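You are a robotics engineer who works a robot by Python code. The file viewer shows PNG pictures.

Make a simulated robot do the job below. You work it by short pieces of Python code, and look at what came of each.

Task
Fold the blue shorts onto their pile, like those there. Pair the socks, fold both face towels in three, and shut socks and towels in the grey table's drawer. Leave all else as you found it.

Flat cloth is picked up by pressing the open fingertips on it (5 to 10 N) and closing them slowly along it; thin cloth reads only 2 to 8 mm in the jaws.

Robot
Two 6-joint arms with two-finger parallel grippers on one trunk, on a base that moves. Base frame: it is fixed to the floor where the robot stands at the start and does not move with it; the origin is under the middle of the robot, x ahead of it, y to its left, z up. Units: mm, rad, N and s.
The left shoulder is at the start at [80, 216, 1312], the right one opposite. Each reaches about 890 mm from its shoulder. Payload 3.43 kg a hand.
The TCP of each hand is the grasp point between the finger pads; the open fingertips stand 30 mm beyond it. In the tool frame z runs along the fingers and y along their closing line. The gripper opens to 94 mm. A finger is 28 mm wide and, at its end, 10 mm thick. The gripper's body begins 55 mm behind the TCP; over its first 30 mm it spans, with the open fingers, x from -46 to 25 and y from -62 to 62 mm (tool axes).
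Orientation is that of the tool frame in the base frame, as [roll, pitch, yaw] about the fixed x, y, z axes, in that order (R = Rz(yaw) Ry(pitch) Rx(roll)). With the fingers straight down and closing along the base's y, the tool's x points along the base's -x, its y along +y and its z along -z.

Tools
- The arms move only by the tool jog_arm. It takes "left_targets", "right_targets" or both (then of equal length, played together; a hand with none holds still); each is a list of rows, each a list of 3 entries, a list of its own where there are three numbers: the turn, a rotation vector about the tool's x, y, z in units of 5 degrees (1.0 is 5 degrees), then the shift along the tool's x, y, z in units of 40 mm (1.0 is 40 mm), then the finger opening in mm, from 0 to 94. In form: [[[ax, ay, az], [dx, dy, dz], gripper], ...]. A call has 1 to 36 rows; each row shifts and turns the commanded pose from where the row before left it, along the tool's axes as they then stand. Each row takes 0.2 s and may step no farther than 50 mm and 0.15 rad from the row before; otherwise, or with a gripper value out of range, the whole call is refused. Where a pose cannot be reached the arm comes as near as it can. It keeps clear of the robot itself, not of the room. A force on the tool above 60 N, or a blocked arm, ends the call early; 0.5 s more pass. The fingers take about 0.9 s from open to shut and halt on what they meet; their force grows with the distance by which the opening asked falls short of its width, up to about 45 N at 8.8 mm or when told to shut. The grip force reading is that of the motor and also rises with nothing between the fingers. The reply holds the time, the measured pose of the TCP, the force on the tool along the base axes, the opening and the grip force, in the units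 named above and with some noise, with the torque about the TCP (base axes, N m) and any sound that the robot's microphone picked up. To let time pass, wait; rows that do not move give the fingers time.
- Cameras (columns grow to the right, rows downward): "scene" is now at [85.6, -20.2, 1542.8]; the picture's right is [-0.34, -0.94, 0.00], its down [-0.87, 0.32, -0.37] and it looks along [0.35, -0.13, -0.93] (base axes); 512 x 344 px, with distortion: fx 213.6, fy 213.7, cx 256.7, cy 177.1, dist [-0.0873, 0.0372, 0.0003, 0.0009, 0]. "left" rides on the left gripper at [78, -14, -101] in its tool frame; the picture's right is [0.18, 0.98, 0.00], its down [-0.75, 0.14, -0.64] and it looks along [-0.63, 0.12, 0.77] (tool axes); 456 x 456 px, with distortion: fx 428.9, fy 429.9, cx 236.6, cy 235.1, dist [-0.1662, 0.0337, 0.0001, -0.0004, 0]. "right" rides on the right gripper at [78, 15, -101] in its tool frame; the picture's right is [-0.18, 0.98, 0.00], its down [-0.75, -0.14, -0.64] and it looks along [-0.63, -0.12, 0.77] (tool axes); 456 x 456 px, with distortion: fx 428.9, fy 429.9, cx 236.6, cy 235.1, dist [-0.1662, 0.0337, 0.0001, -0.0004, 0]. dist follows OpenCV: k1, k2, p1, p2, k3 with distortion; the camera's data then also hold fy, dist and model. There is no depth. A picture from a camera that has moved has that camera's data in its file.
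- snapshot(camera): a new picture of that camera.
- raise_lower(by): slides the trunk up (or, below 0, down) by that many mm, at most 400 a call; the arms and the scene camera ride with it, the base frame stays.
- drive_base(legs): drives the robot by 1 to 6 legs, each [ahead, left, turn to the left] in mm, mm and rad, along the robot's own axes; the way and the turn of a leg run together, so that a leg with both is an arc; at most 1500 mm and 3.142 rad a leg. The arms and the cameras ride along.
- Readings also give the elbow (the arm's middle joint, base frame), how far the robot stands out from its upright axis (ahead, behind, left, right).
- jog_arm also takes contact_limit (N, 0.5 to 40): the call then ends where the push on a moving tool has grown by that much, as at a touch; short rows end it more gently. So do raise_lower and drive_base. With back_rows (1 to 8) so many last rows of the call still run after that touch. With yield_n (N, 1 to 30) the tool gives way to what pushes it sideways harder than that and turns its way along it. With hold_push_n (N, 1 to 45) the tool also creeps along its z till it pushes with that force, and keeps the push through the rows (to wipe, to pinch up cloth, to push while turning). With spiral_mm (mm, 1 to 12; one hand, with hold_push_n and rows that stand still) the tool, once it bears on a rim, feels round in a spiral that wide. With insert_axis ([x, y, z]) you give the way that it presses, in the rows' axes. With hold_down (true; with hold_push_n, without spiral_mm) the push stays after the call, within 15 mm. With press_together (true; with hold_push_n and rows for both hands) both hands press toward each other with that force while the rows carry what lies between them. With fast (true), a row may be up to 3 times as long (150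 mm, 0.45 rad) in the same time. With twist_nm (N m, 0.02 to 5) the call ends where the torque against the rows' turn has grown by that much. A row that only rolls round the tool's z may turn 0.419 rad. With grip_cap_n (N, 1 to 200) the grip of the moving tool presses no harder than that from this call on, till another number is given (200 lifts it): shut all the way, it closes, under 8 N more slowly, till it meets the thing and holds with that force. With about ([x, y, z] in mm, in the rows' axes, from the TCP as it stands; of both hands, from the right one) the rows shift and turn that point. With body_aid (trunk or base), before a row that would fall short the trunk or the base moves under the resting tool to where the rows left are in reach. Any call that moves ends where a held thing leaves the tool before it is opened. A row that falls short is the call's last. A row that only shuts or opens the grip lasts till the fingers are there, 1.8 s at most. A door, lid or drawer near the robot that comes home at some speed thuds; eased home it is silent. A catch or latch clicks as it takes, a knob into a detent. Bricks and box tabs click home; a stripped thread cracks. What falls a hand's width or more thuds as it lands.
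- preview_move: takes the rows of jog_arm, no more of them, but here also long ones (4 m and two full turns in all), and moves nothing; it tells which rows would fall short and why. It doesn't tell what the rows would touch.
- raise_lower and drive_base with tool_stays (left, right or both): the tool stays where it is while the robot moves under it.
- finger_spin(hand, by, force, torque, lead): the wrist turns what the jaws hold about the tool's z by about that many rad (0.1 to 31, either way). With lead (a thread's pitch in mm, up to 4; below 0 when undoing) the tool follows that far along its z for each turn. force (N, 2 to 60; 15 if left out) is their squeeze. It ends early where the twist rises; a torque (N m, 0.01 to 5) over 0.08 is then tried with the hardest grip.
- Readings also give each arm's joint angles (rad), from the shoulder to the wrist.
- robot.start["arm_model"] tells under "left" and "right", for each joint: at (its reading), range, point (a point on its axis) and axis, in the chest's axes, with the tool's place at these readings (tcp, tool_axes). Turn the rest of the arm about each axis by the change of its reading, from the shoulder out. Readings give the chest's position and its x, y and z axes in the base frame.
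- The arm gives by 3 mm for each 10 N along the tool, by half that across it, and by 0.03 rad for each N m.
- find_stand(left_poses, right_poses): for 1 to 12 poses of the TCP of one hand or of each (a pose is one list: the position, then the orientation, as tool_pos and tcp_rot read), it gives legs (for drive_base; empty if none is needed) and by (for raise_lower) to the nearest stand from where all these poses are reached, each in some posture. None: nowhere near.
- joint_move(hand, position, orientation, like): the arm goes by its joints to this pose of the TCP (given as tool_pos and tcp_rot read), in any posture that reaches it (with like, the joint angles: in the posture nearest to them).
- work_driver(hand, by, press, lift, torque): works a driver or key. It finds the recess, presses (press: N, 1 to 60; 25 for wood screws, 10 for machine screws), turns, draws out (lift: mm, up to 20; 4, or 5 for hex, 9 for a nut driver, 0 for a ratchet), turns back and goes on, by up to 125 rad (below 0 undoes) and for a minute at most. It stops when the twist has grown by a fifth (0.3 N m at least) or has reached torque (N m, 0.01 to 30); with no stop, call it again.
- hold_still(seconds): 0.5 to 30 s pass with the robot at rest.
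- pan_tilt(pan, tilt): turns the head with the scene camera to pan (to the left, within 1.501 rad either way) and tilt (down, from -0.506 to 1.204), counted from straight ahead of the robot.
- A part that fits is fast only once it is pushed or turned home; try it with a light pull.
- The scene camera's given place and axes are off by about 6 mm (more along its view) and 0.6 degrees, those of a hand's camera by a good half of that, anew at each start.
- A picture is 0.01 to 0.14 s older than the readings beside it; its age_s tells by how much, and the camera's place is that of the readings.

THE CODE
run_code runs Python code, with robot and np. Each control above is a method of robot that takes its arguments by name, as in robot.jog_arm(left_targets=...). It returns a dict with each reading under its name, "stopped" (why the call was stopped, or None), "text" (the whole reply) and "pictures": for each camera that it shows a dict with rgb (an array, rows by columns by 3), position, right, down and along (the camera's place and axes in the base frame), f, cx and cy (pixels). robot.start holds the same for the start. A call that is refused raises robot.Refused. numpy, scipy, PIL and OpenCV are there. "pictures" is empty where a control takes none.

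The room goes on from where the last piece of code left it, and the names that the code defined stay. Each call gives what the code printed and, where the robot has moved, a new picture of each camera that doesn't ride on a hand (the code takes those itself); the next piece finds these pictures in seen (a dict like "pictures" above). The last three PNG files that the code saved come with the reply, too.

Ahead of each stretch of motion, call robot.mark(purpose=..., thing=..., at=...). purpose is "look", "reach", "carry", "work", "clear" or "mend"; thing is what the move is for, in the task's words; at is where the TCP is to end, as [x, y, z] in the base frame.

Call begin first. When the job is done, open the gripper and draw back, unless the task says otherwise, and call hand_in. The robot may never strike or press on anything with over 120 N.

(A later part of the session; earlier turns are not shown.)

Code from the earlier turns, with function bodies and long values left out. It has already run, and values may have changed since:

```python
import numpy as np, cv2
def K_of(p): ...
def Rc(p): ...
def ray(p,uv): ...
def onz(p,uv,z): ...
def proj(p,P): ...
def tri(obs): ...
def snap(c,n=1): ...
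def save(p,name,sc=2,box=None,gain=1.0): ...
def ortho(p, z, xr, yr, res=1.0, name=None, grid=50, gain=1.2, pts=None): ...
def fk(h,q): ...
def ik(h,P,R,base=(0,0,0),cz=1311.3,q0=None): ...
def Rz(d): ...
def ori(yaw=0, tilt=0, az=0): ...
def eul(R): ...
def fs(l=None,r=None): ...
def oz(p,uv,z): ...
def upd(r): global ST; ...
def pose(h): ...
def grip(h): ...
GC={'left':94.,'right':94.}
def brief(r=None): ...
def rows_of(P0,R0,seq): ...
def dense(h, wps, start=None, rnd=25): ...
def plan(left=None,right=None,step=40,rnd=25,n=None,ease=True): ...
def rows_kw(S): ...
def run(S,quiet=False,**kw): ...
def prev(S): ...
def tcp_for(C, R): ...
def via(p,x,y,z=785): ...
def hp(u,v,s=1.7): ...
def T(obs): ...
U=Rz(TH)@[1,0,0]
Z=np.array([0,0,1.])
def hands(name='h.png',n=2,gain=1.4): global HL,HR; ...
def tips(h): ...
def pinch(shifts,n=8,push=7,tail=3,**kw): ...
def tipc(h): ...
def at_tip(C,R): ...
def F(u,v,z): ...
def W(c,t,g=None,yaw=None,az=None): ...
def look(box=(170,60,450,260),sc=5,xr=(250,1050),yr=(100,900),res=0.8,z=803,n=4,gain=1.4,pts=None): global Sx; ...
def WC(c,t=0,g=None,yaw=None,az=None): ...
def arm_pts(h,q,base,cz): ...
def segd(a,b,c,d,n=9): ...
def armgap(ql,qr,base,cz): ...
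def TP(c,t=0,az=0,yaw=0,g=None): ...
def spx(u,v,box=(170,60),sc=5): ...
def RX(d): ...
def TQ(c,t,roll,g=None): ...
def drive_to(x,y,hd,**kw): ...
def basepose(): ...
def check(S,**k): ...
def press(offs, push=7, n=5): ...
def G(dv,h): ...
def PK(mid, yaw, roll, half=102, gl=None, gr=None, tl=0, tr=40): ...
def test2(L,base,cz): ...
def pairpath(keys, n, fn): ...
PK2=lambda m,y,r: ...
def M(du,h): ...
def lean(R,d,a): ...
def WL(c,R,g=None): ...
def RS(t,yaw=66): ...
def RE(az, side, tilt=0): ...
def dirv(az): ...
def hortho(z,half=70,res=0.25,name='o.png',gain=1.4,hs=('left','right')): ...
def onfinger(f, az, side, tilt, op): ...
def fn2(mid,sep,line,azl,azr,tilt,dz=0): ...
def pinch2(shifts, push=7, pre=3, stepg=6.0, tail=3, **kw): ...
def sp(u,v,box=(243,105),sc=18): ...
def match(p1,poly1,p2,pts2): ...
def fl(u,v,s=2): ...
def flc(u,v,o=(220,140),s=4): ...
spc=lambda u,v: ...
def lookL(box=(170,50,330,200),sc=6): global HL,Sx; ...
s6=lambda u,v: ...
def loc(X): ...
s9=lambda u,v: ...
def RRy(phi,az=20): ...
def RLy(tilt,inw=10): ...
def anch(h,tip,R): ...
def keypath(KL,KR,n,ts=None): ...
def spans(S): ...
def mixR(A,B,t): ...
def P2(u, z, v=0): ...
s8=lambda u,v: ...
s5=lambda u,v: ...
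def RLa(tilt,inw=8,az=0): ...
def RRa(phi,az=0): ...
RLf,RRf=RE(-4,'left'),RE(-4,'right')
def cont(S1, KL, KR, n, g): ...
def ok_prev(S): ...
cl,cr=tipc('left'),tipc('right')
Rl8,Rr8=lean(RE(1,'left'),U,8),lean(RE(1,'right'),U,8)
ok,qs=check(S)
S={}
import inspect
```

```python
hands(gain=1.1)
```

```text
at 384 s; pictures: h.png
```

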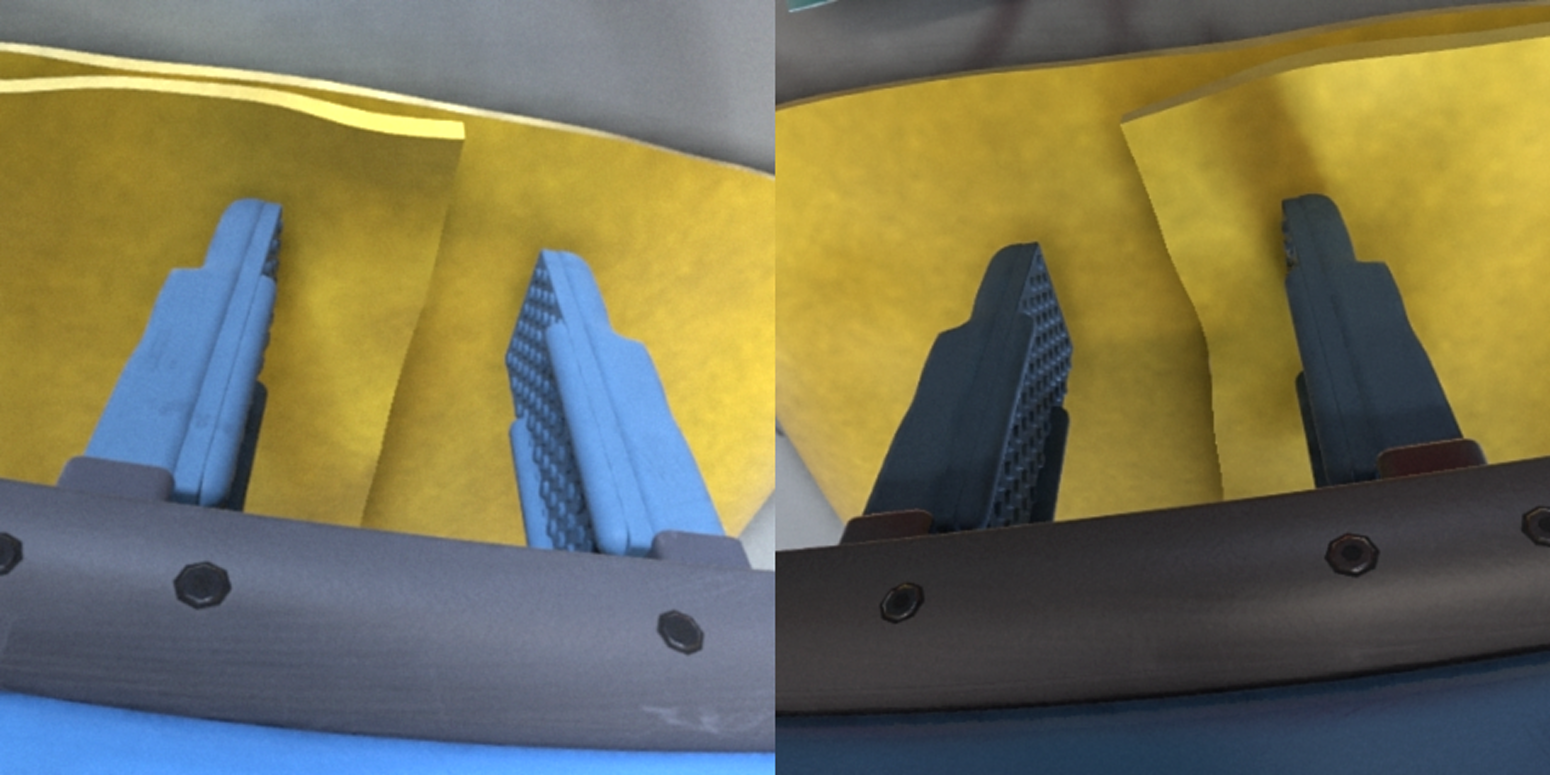

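```python
RL=RE(0,'left');RR=RE(0,'right')
tl=np.array([583,197,829.]);tr=np.array([575,10,829.])
S=plan(left=[WL(tipc('left')+[8,0,24],pose('left')[1],50),WL(tl+[-25,0,8],RL,42),WL(tl,RL,42)],right=[WL(tipc('right')+[8,0,24],pose('right')[1],50),WL(tr+[-25,0,8],RR,42),WL(tr,RR,42)],step=28,rnd=16)
if ok_prev(S):
    robot.mark(purpose='mend',thing='yellow face towel',at=list(map(float,S['left'][-1][0])))
    run(S)
print(tipc('left'),tipc('right'))
hands(gain=1.1);hortho(808,70,0.2,gain=1.1)
```

```text
every row is in reach
t=385.6 stop=None base=[72.9, 109.0, 0.063] cz=1426.7
 left: [582.7, 197.6, 856.8] z=[-0. -0. -1.] F=[0.2, 2.2, 1.1] w=42.6 g=0.0 elb=[278.0, 289.0, 1093.0]
 right: [571.8, 8.8, 855.6] z=[-0. -0. -1.] F=[-0.3, -0.1, -0.6] w=43.0 g=0.0 elb=[264.0, -73.0, 1077.0] left joints allow a turn about the tool's z of: [1.745, -4.189] right joints allow a turn about the tool's z of: [4.189, -1.571]
[582.68777964 197.59997307 826.80000249] [571.75222049   8.79991417 825.60003805]
at 386 s; pictures: scene, h.png, o.png
```

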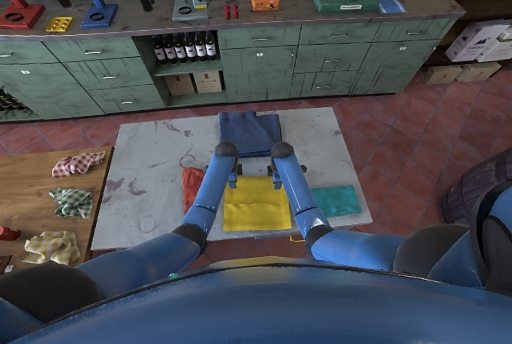

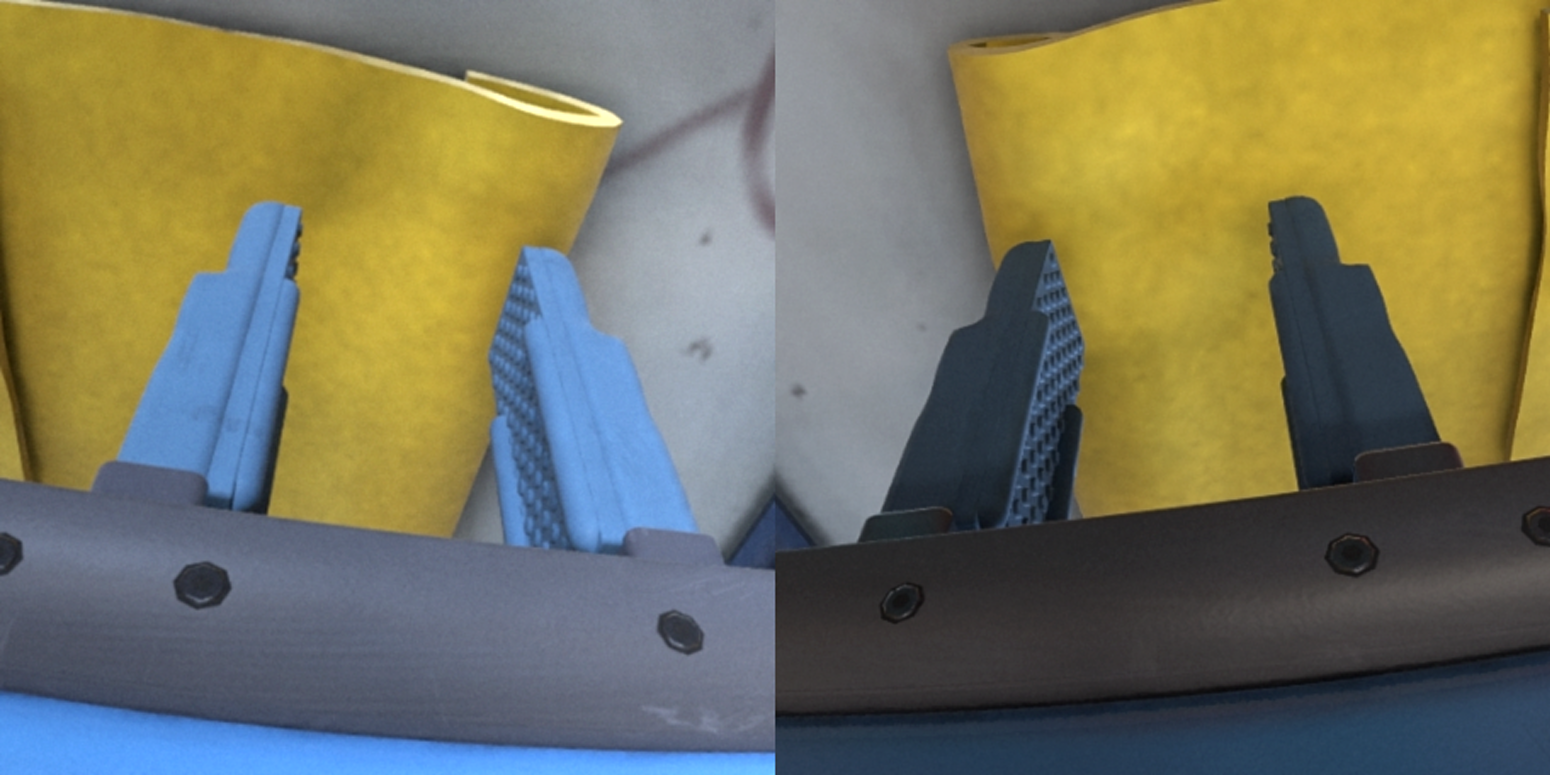

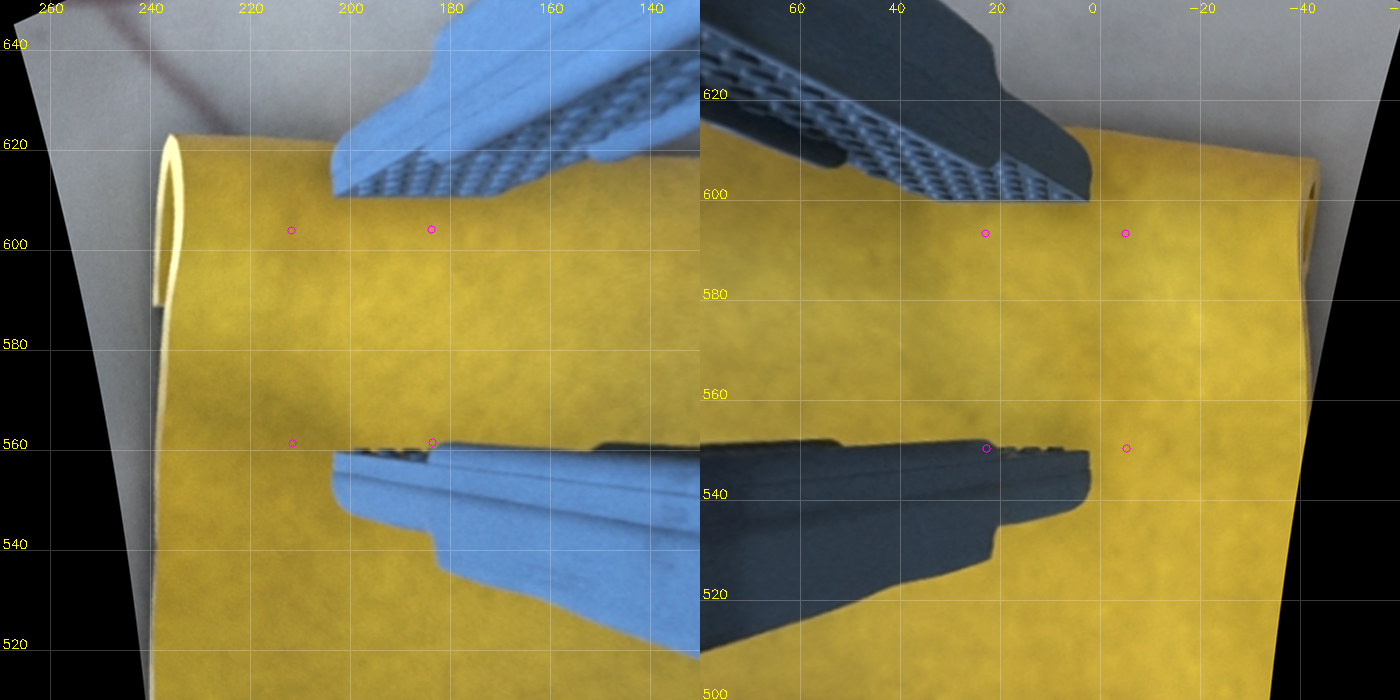

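```python
robot.mark(purpose='mend',thing='yellow face towel',at=[558,197,837])
press({'left':[1,0,-16],'right':[3.5,0,-15]},push=6,n=4)
print(tipc('left'),tipc('right'));brief()
S={h:[(pose(h)[0]-Z*1.5+np.array([-5.*k,0,0]),pose(h)[1],GC[h]) for k in range(1,6)] for h in('left','right')}
run(S,hold_push_n=6)
print(tipc('left'),tipc('right'))
hands(gain=1.1);hortho(806,70,0.2,gain=1.1)
```

```text
[583.85208831 197.35989445 807.10009805] [576.04779181   9.05999015 806.70009805]
t=388.3 stop=None base=[73.0, 109.0, 0.063] cz=1426.8
 left: [583.9, 197.3, 837.1] z=[-0.  0. -1.] F=[-0.4, 2.1, 5.0] w=32.5 g=0.1 elb=[283.0, 288.0, 1095.0]
 right: [576.0, 9.0, 836.7] z=[ 0.  0. -1.] F=[0.7, -1.0, 3.4] w=40.0 g=0.1 elb=[269.0, -72.0, 1078.0] left joints allow a turn about the tool's z of: [1.745, -4.189] right joints allow a turn about the tool's z of: [4.189, -1.571]
t=389.8 stop=None base=[72.9, 109.0, 0.063] cz=1426.7
 left: [558.7, 197.3, 836.8] z=[ 0.01  0.   -1.  ] F=[1.0, 0.5, 4.7] w=41.8 g=0.7 elb=[256.0, 294.0, 1084.0]
 right: [552.4, 9.2, 835.7] z=[ 0.01  0.   -1.  ] F=[2.4, 0.8, 5.4] w=42.2 g=0.9 elb=[245.0, -77.0, 1072.0] left joints allow a turn about the tool's z of: [1.745, -4.189] right joints allow a turn about the tool's z of: [4.189, -1.571]
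[558.86777833 197.30036973 806.80046917] [552.65779476   9.28994404 805.70124249]
at 390 s; pictures: scene, h.png, o.png
```

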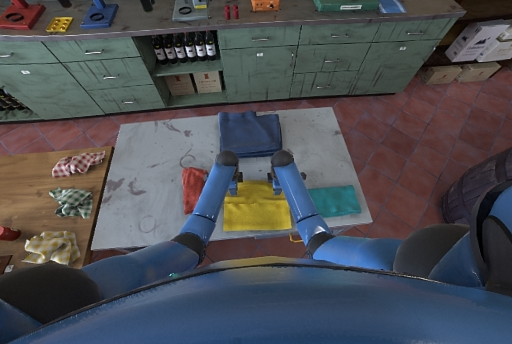

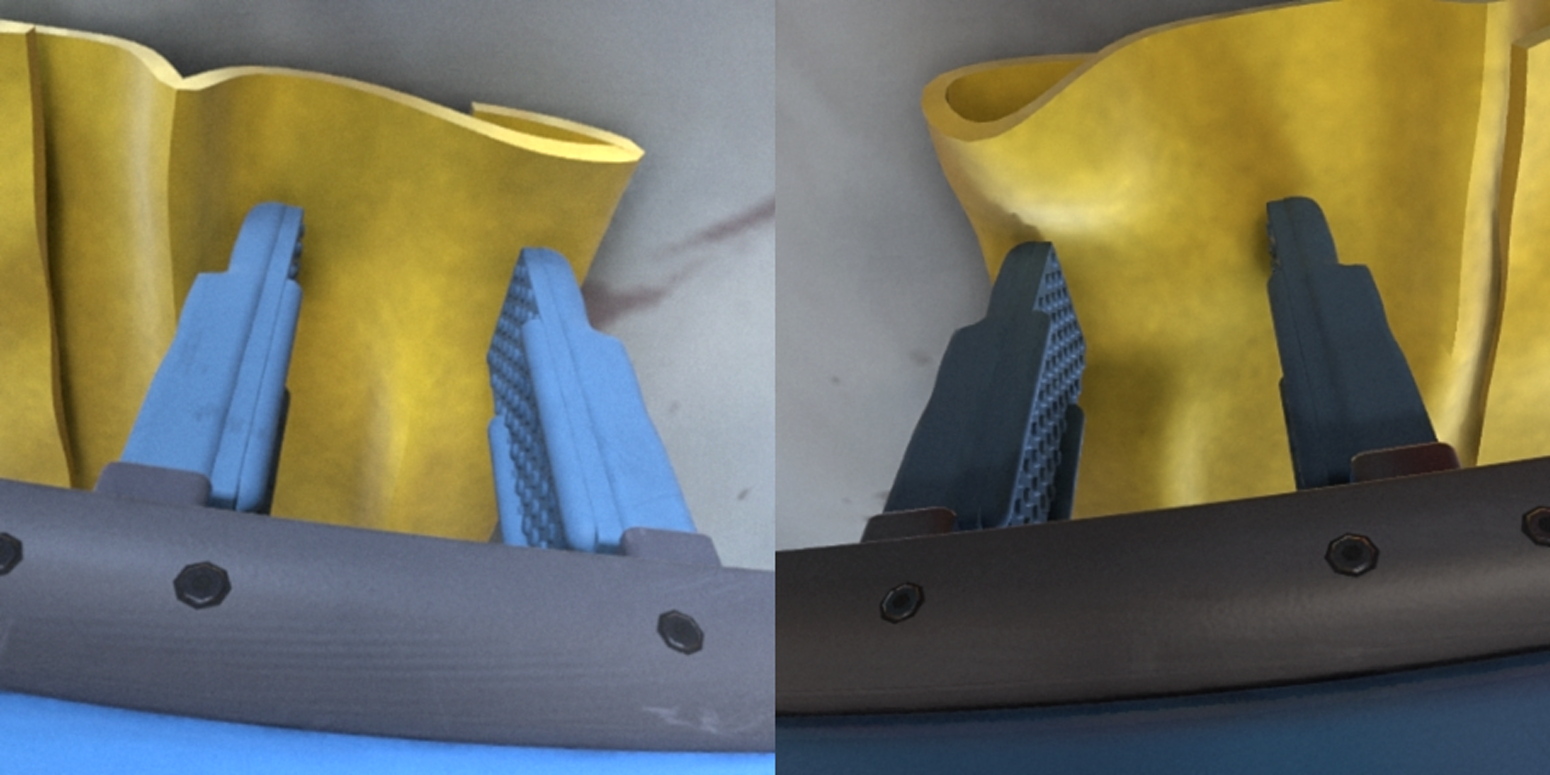

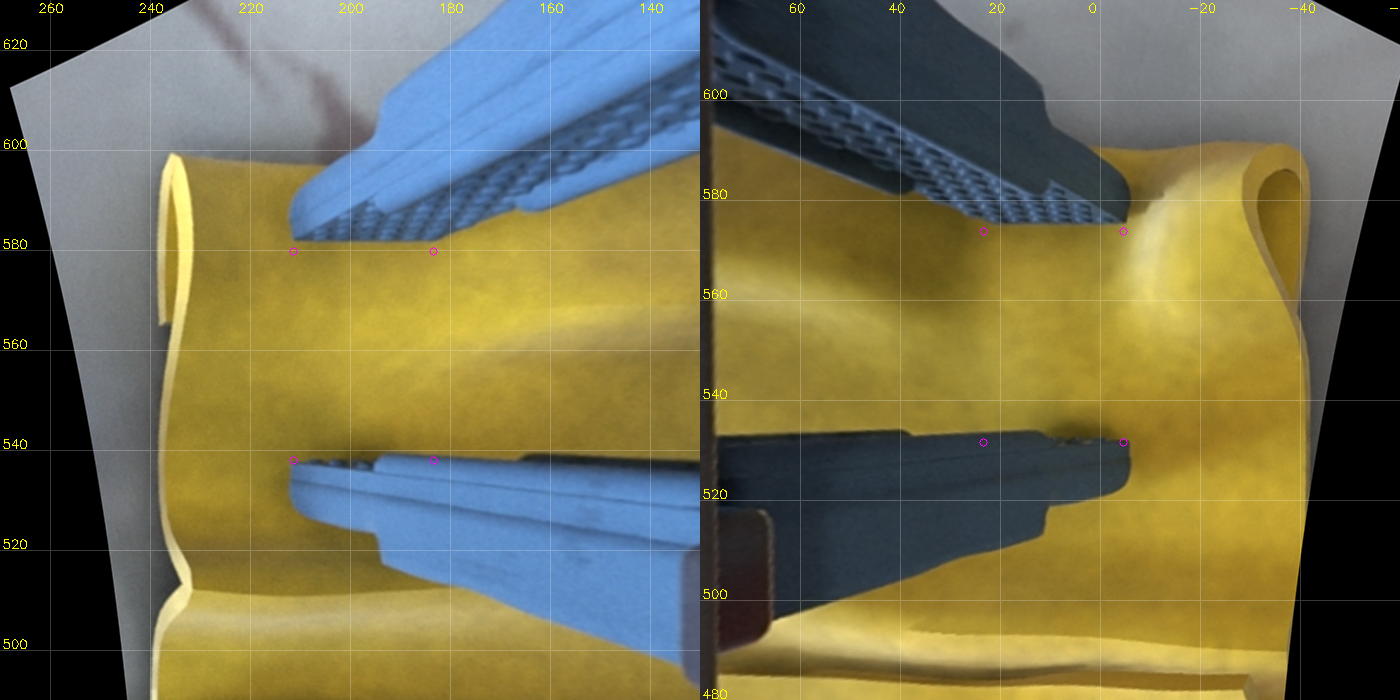

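```python
RLb=lean(RL,U,-5);RRb=lean(RR,U,-5)
tl=np.array([582,200,828.]);tr=np.array([575,3,828.])
S=plan(left=[WL(tipc('left')+[2,0,21],RL,42),WL(tl,RLb,52)],right=[WL(tipc('right')+[2,0,22],RR,42),WL(tr,RRb,52)],step=14,rnd=10)
robot.mark(purpose='reach',thing='yellow face towel',at=list(map(float,S['left'][-1][0])))
run(S)
print(tipc('left'),tipc('right'))
hands(gain=1.1);hortho(808,70,0.2,gain=1.1)
```

```text
t=391.7 stop=None base=[72.9, 109.0, 0.063] cz=1426.7
 left: [584.8, 200.2, 856.1] z=[-0.09 -0.01 -1.  ] F=[-2.9, 1.6, 0.1] w=52.6 g=0.0 elb=[298.0, 287.0, 1102.0]
 right: [576.3, 3.1, 854.7] z=[-0.1  -0.01 -1.  ] F=[-0.6, -0.6, -1.0] w=52.2 g=0.1 elb=[286.0, -70.0, 1084.0] left joints allow a turn about the tool's z of: [1.571, -4.189] right joints allow a turn about the tool's z of: [4.189, -1.571]
[581.96678642 200.04442736 826.23448983] [573.43707341   2.82609312 824.83817443]
at 392 s; pictures: scene, h.png, o.png
```

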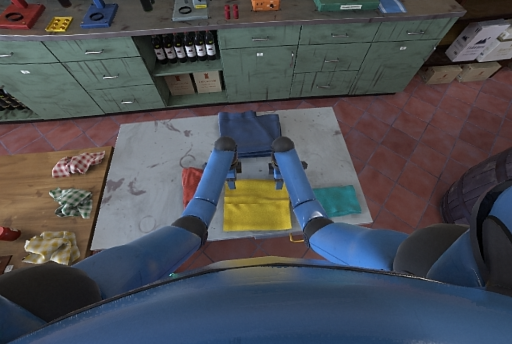

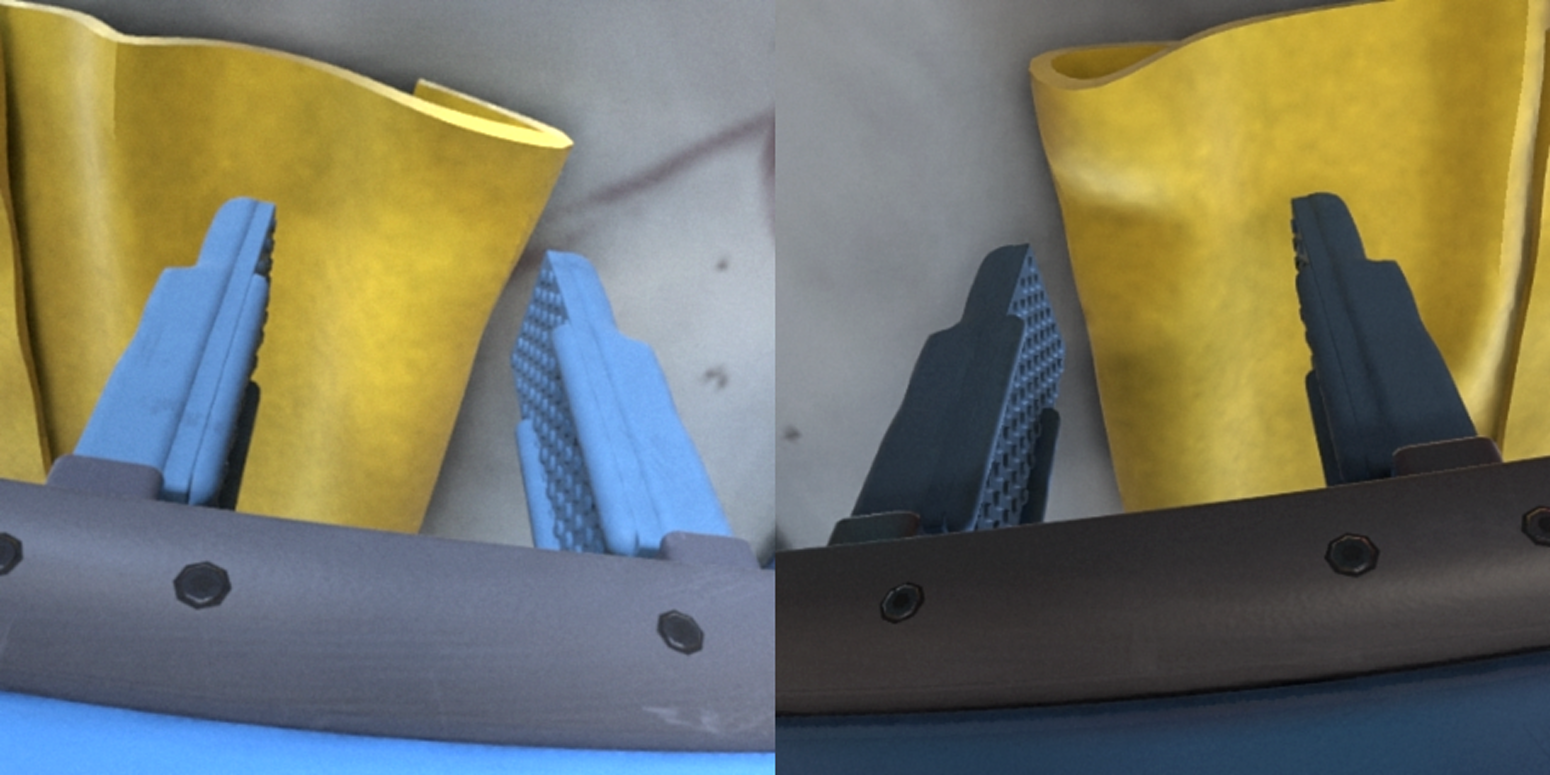

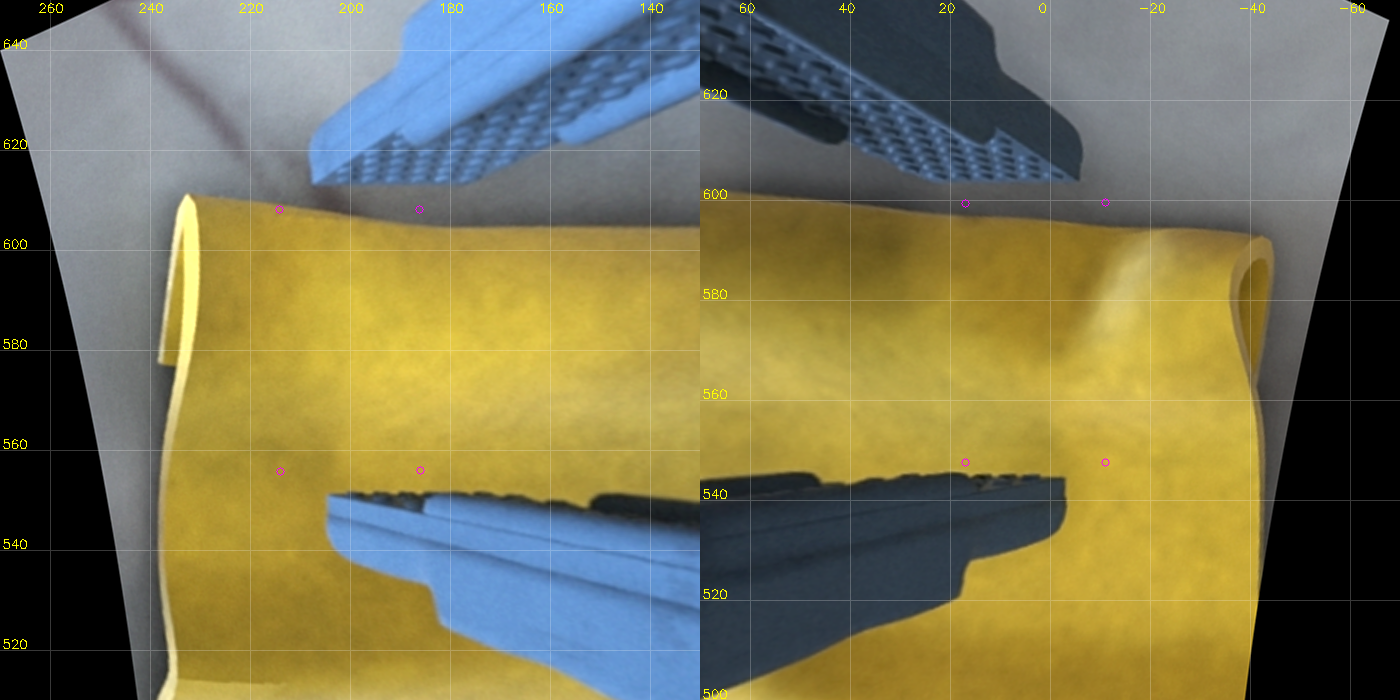

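```python
RLb=lean(RL,U,-2);RRb=lean(RR,U,-4)
S=plan(left=[WL(np.array([586,200,809.]),RLb,52)],right=[WL(np.array([576,3,809.]),RRb,52)],n=2)
robot.mark(purpose='reach',thing='yellow face towel',at=list(map(float,S['left'][-1][0])))
run(S,quiet=True)
pinch2({'left':[0,0,0],'right':[0,0,0]},push=8,pre=4,stepg=6)
print(tipc('left'),tipc('right'))
hands(gain=1.1)
```

```text
t=397.5 stop=None base=[72.9, 109.0, 0.063] cz=1426.8
 left: [585.9, 199.6, 833.2] z=[-0.04 -0.   -1.  ] F=[-2.9, 1.9, 7.7] w=8.6 g=33.2 elb=[294.0, 287.0, 1100.0]
 right: [576.4, 3.7, 832.4] z=[-0.07 -0.   -1.  ] F=[-2.3, 1.3, 9.7] w=8.3 g=29.5 elb=[285.0, -71.0, 1084.0] left joints allow a turn about the tool's z of: [1.571, -4.189] right joints allow a turn about the tool's z of: [4.189, -1.571]
[584.80248371 199.50983685 803.220218  ] [574.25416563   3.63629902 802.47690963]
at 398 s; pictures: scene, h.png
```

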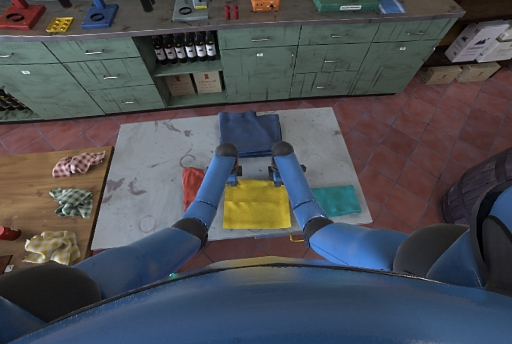

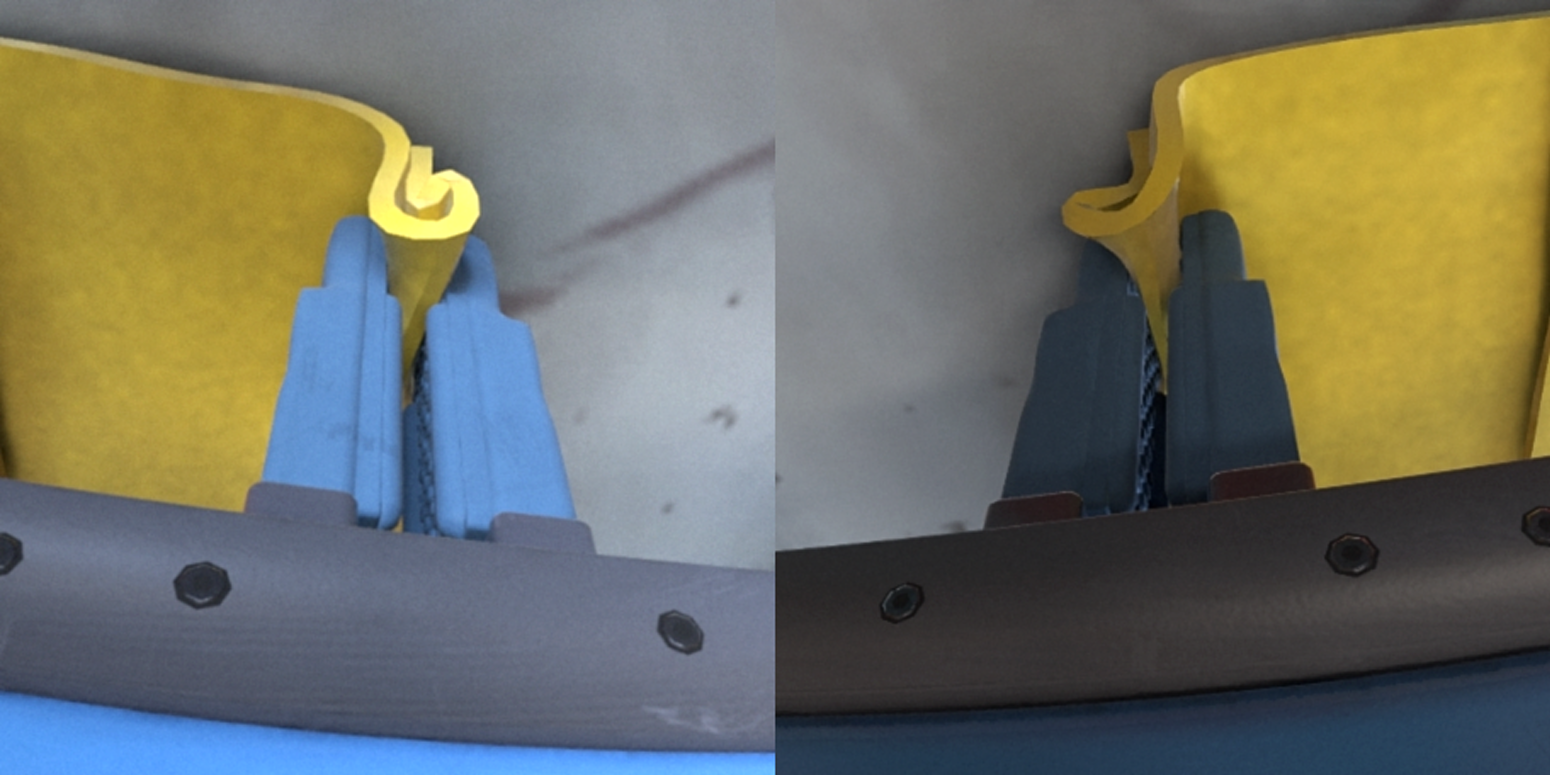

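```python
look((190,130,320,260),7,(330,750),(-100,320),0.5,808,4,1.0)
hortho(808,110,0.3,name='h.png',gain=1.1)
```

```text
at 398 s; pictures: s.png, o.png, h.png
```

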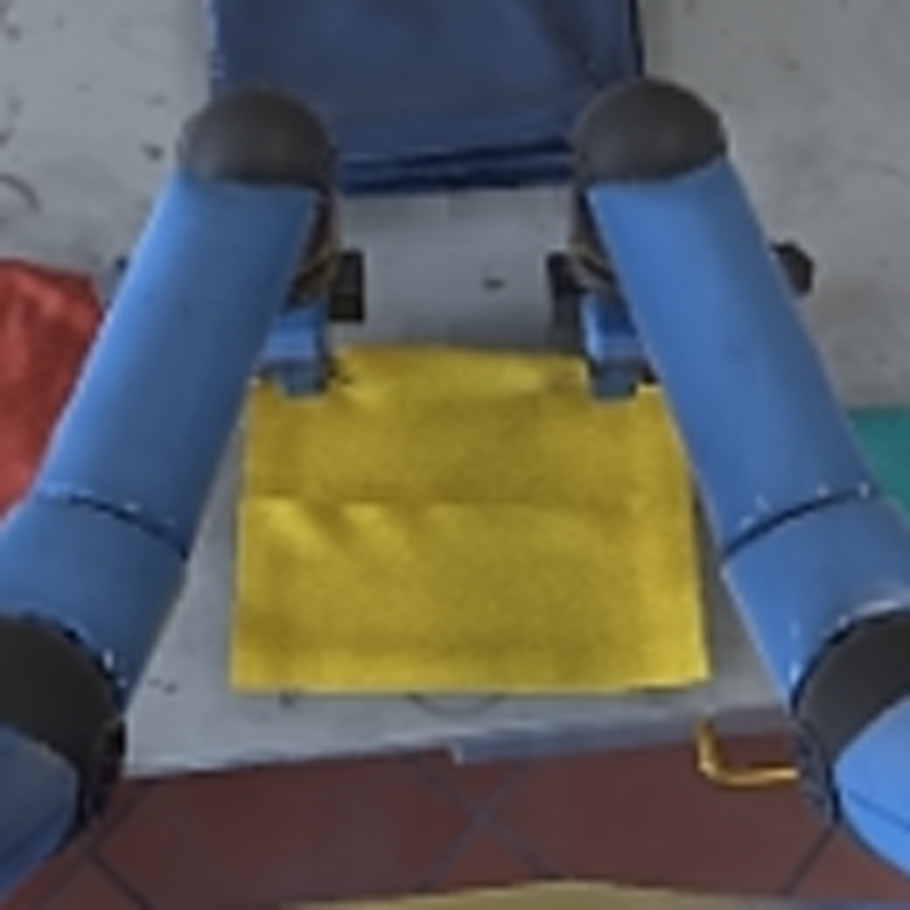

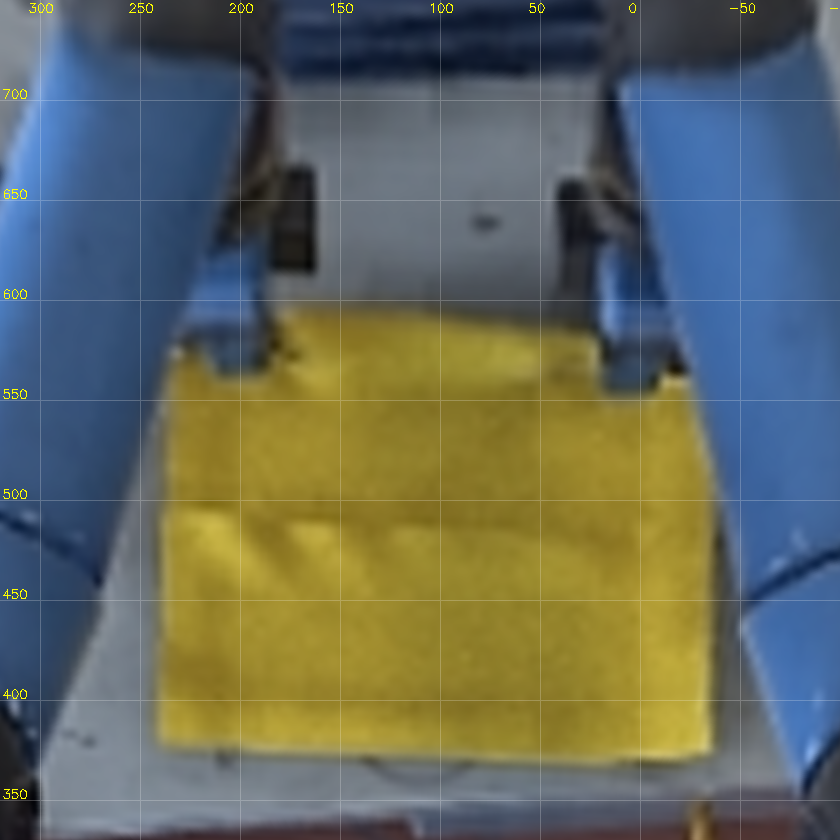

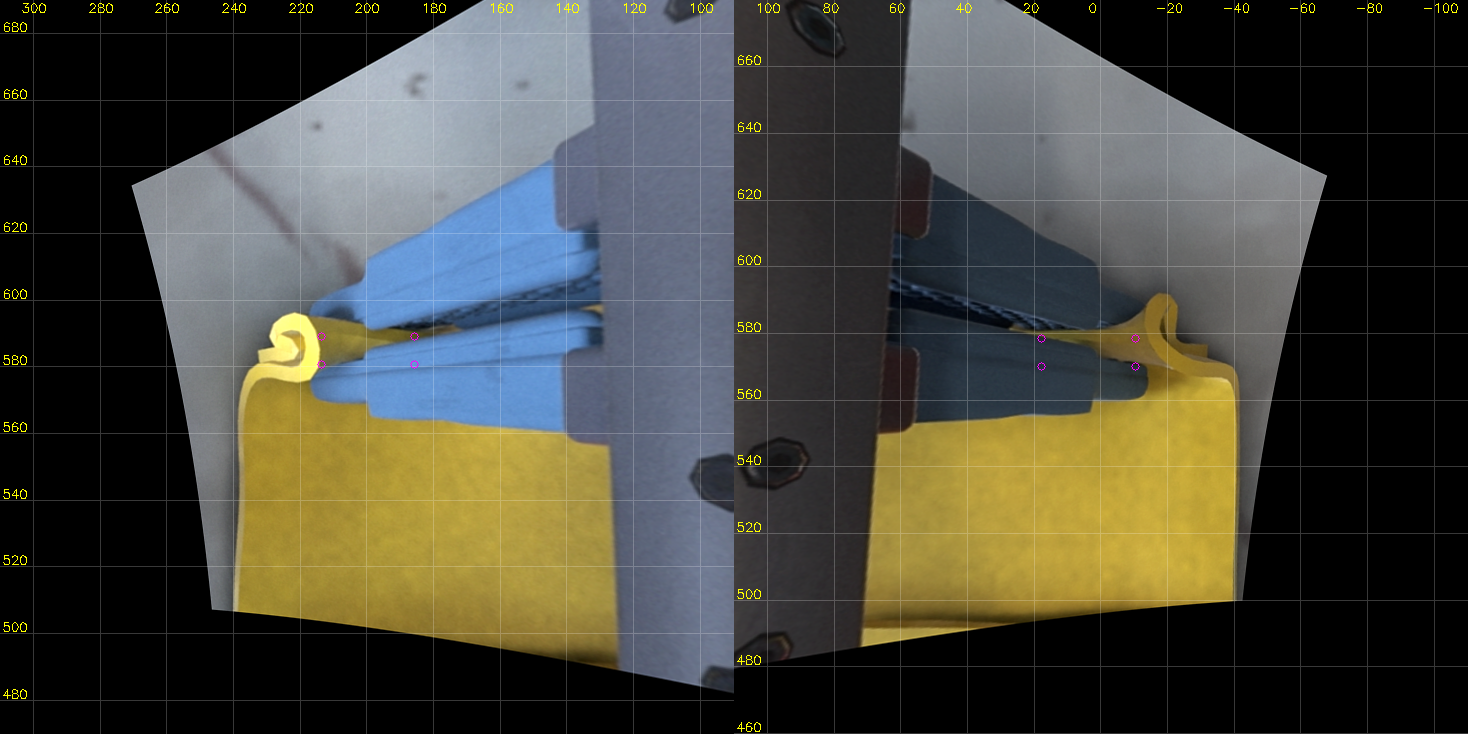

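```python
m0=(tipc('left')+tipc('right'))/2;ym=m0[1]
keys=[(m0,196.2,-3.1,0,0,-3,0.7),
 (np.array([574,ym,828]),196.5,-3,0,0,5,0),
 (np.array([555,ym,851]),197,-2.5,0,0,14,0),
 (np.array([521,ym,863]),197,-1.7,0,0,22,0),
 (np.array([490,ym,853]),197,-0.9,0,0,24,0),
 (np.array([469,ym,829]),197,-0.3,0,0,18,0)]
S=pairpath(keys,13,fn2)
if ok_prev(S):
    robot.mark(purpose='work',thing='yellow face towel',at=list(map(float,S['left'][-1][0])))
    run(S)
print(tipc('left'),tipc('right'))
hands(gain=1.1);look(None,7,(330,750),(-100,320),0.5,812,4,1.0)
```

```text
every row is in reach
t=400.7 stop=None base=[72.9, 109.0, 0.063] cz=1426.7
 left: [460.2, 199.7, 854.7] z=[ 0.31  0.02 -0.95] F=[-0.2, 1.0, 0.7] w=8.0 g=31.1 elb=[113.0, 345.0, 1064.0]
 right: [458.9, 2.2, 852.9] z=[ 0.31  0.02 -0.95] F=[0.4, 1.7, 1.7] w=8.0 g=27.5 elb=[102.0, -127.0, 1069.0] left joints allow a turn about the tool's z of: [1.92, -4.014] right joints allow a turn about the tool's z of: [4.014, -1.745]
[469.6252856  200.24302431 826.22423634] [468.3218879    2.74819845 824.42321109]
at 401 s; pictures: scene, h.png, o.png
```

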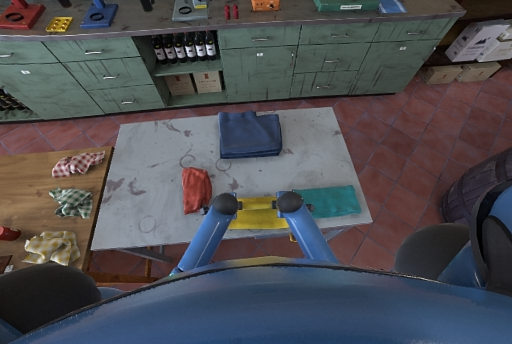

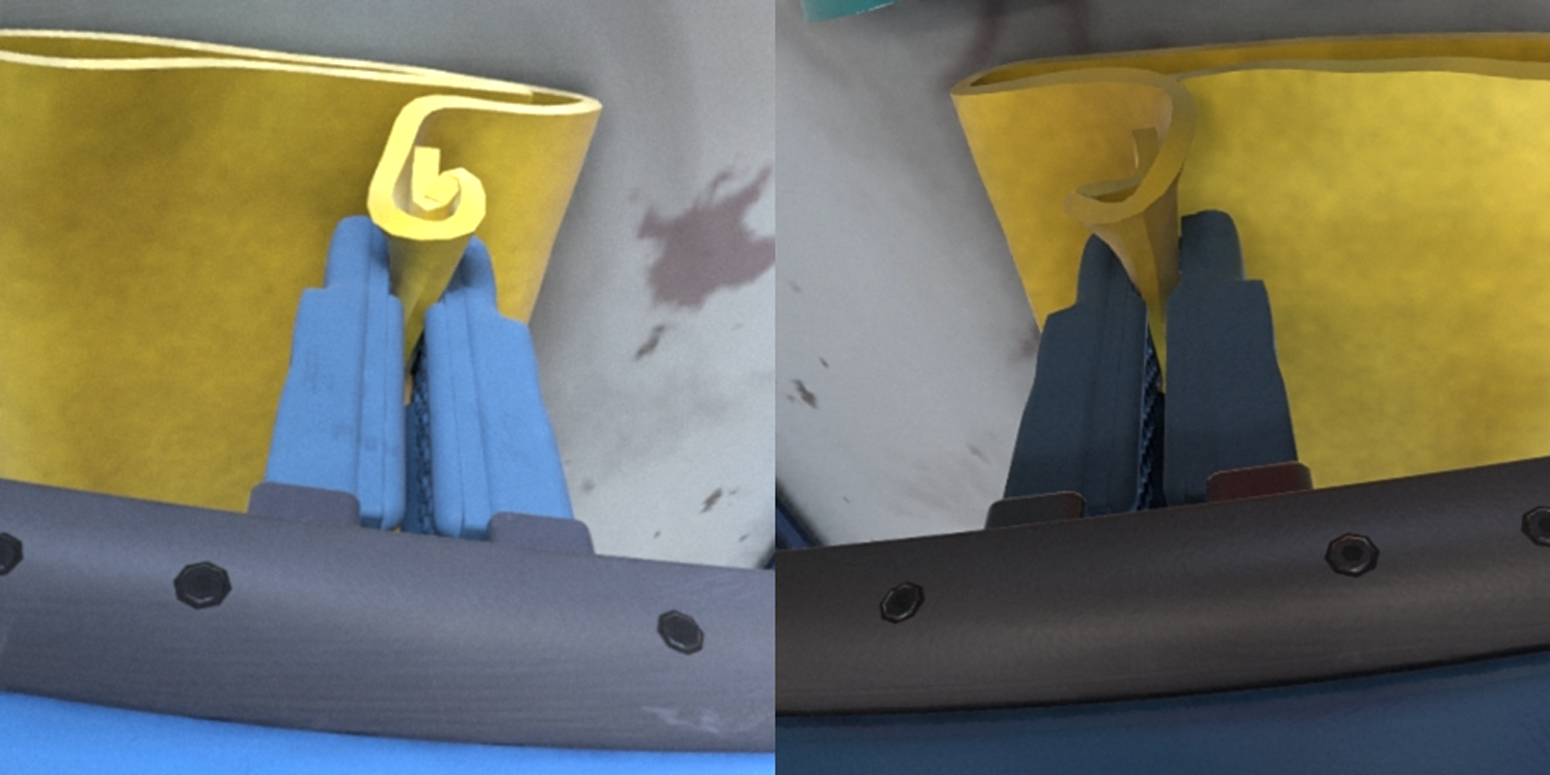

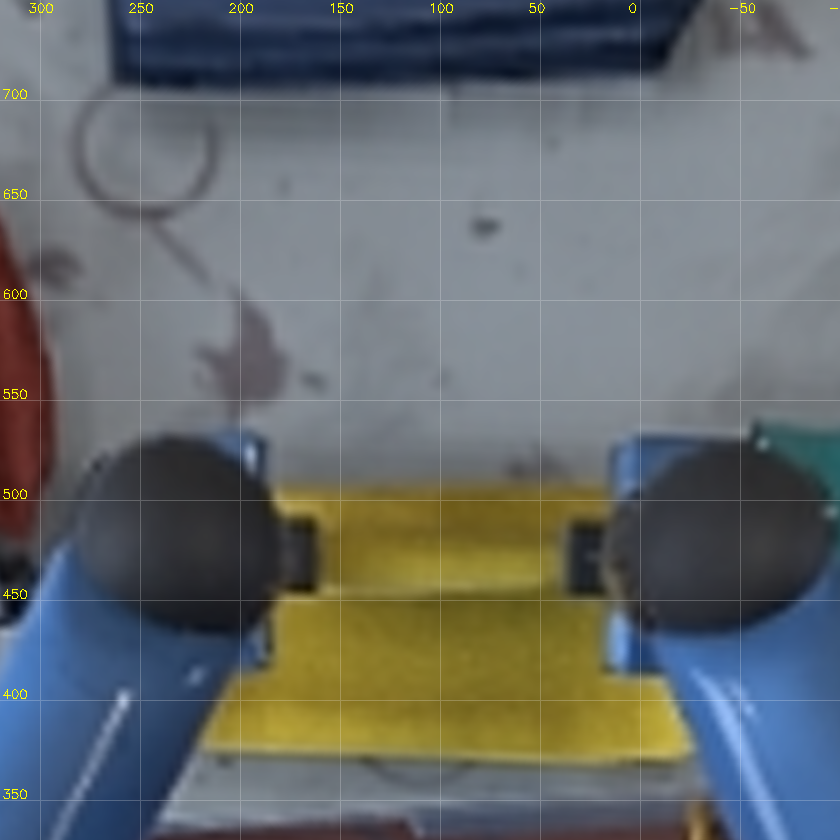

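```python
hortho(813,70,0.2,gain=1.2)
```

```text
at 401 s; pictures: o.png
```

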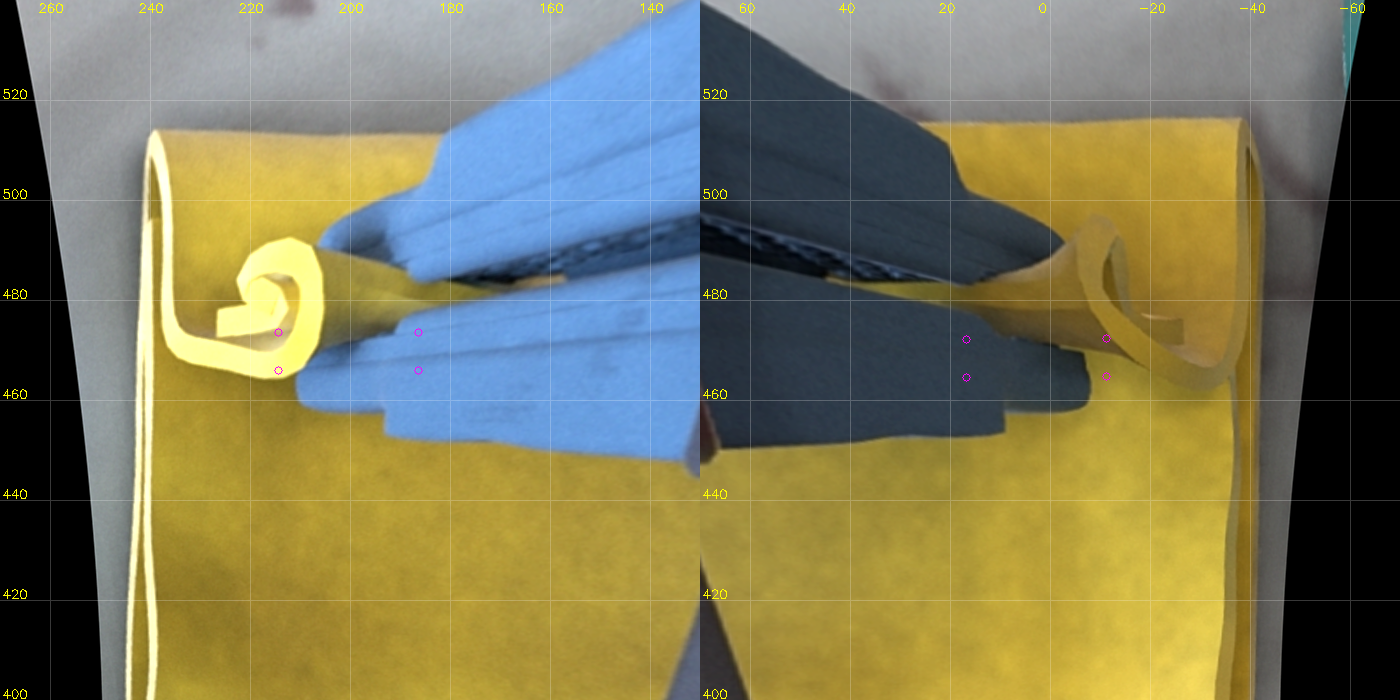

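```python
S={}
for h,R0 in(('left',RL),('right',RR)):
    P,R=pose(h);y=tipc(h)[1]
    S[h]=[(P,R,28)]
    for x,z,t,g in[(468,827,11,46),(460,828,4,64),(451,829,-2,80),(444,829,-6,90)]:
        S[h].append(WL(np.array([x,y,z]),lean(R0,U,t),g))
robot.mark(purpose='work',thing='yellow face towel',at=list(map(float,S['left'][-1][0])))
run(S)
print(tipc('left'),tipc('right'),tips('left'),tips('right'))
hands(gain=1.2);hortho(818,80,0.23,gain=1.2)
```

```text
t=402.7 stop=None base=[72.9, 109.0, 0.063] cz=1426.7
 left: [447.9, 200.7, 857.8] z=[-0.11 -0.01 -0.99] F=[-1.9, 2.0, 0.6] w=90.2 g=0.0 elb=[172.0, 318.0, 1064.0]
 right: [448.5, 2.9, 858.3] z=[-0.11 -0.01 -0.99] F=[-0.6, -1.0, -0.5] w=90.1 g=0.1 elb=[168.0, -99.0, 1063.0] left joints allow a turn about the tool's z of: [1.745, -4.189] right joints allow a turn about the tool's z of: [4.189, -1.745]
[444.61926574 200.48403137 827.98070859] [445.15871256   2.69867052 828.48733047] [[399.75901478 214.41939385 832.81532921]
 [399.82071607 186.42014784 833.01132761]
 [489.41781541 214.5479149  822.95008957]
 [489.4795167  186.54866888 823.14608797]] [[489.89746476 -11.43472778 823.56863103]
 [489.95916605  16.56451824 823.37263263]
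 [400.35825907 -11.16717721 833.60202831]
 [400.41996036  16.83206881 833.40602991]]
at 403 s; pictures: scene, h.png, o.png
```

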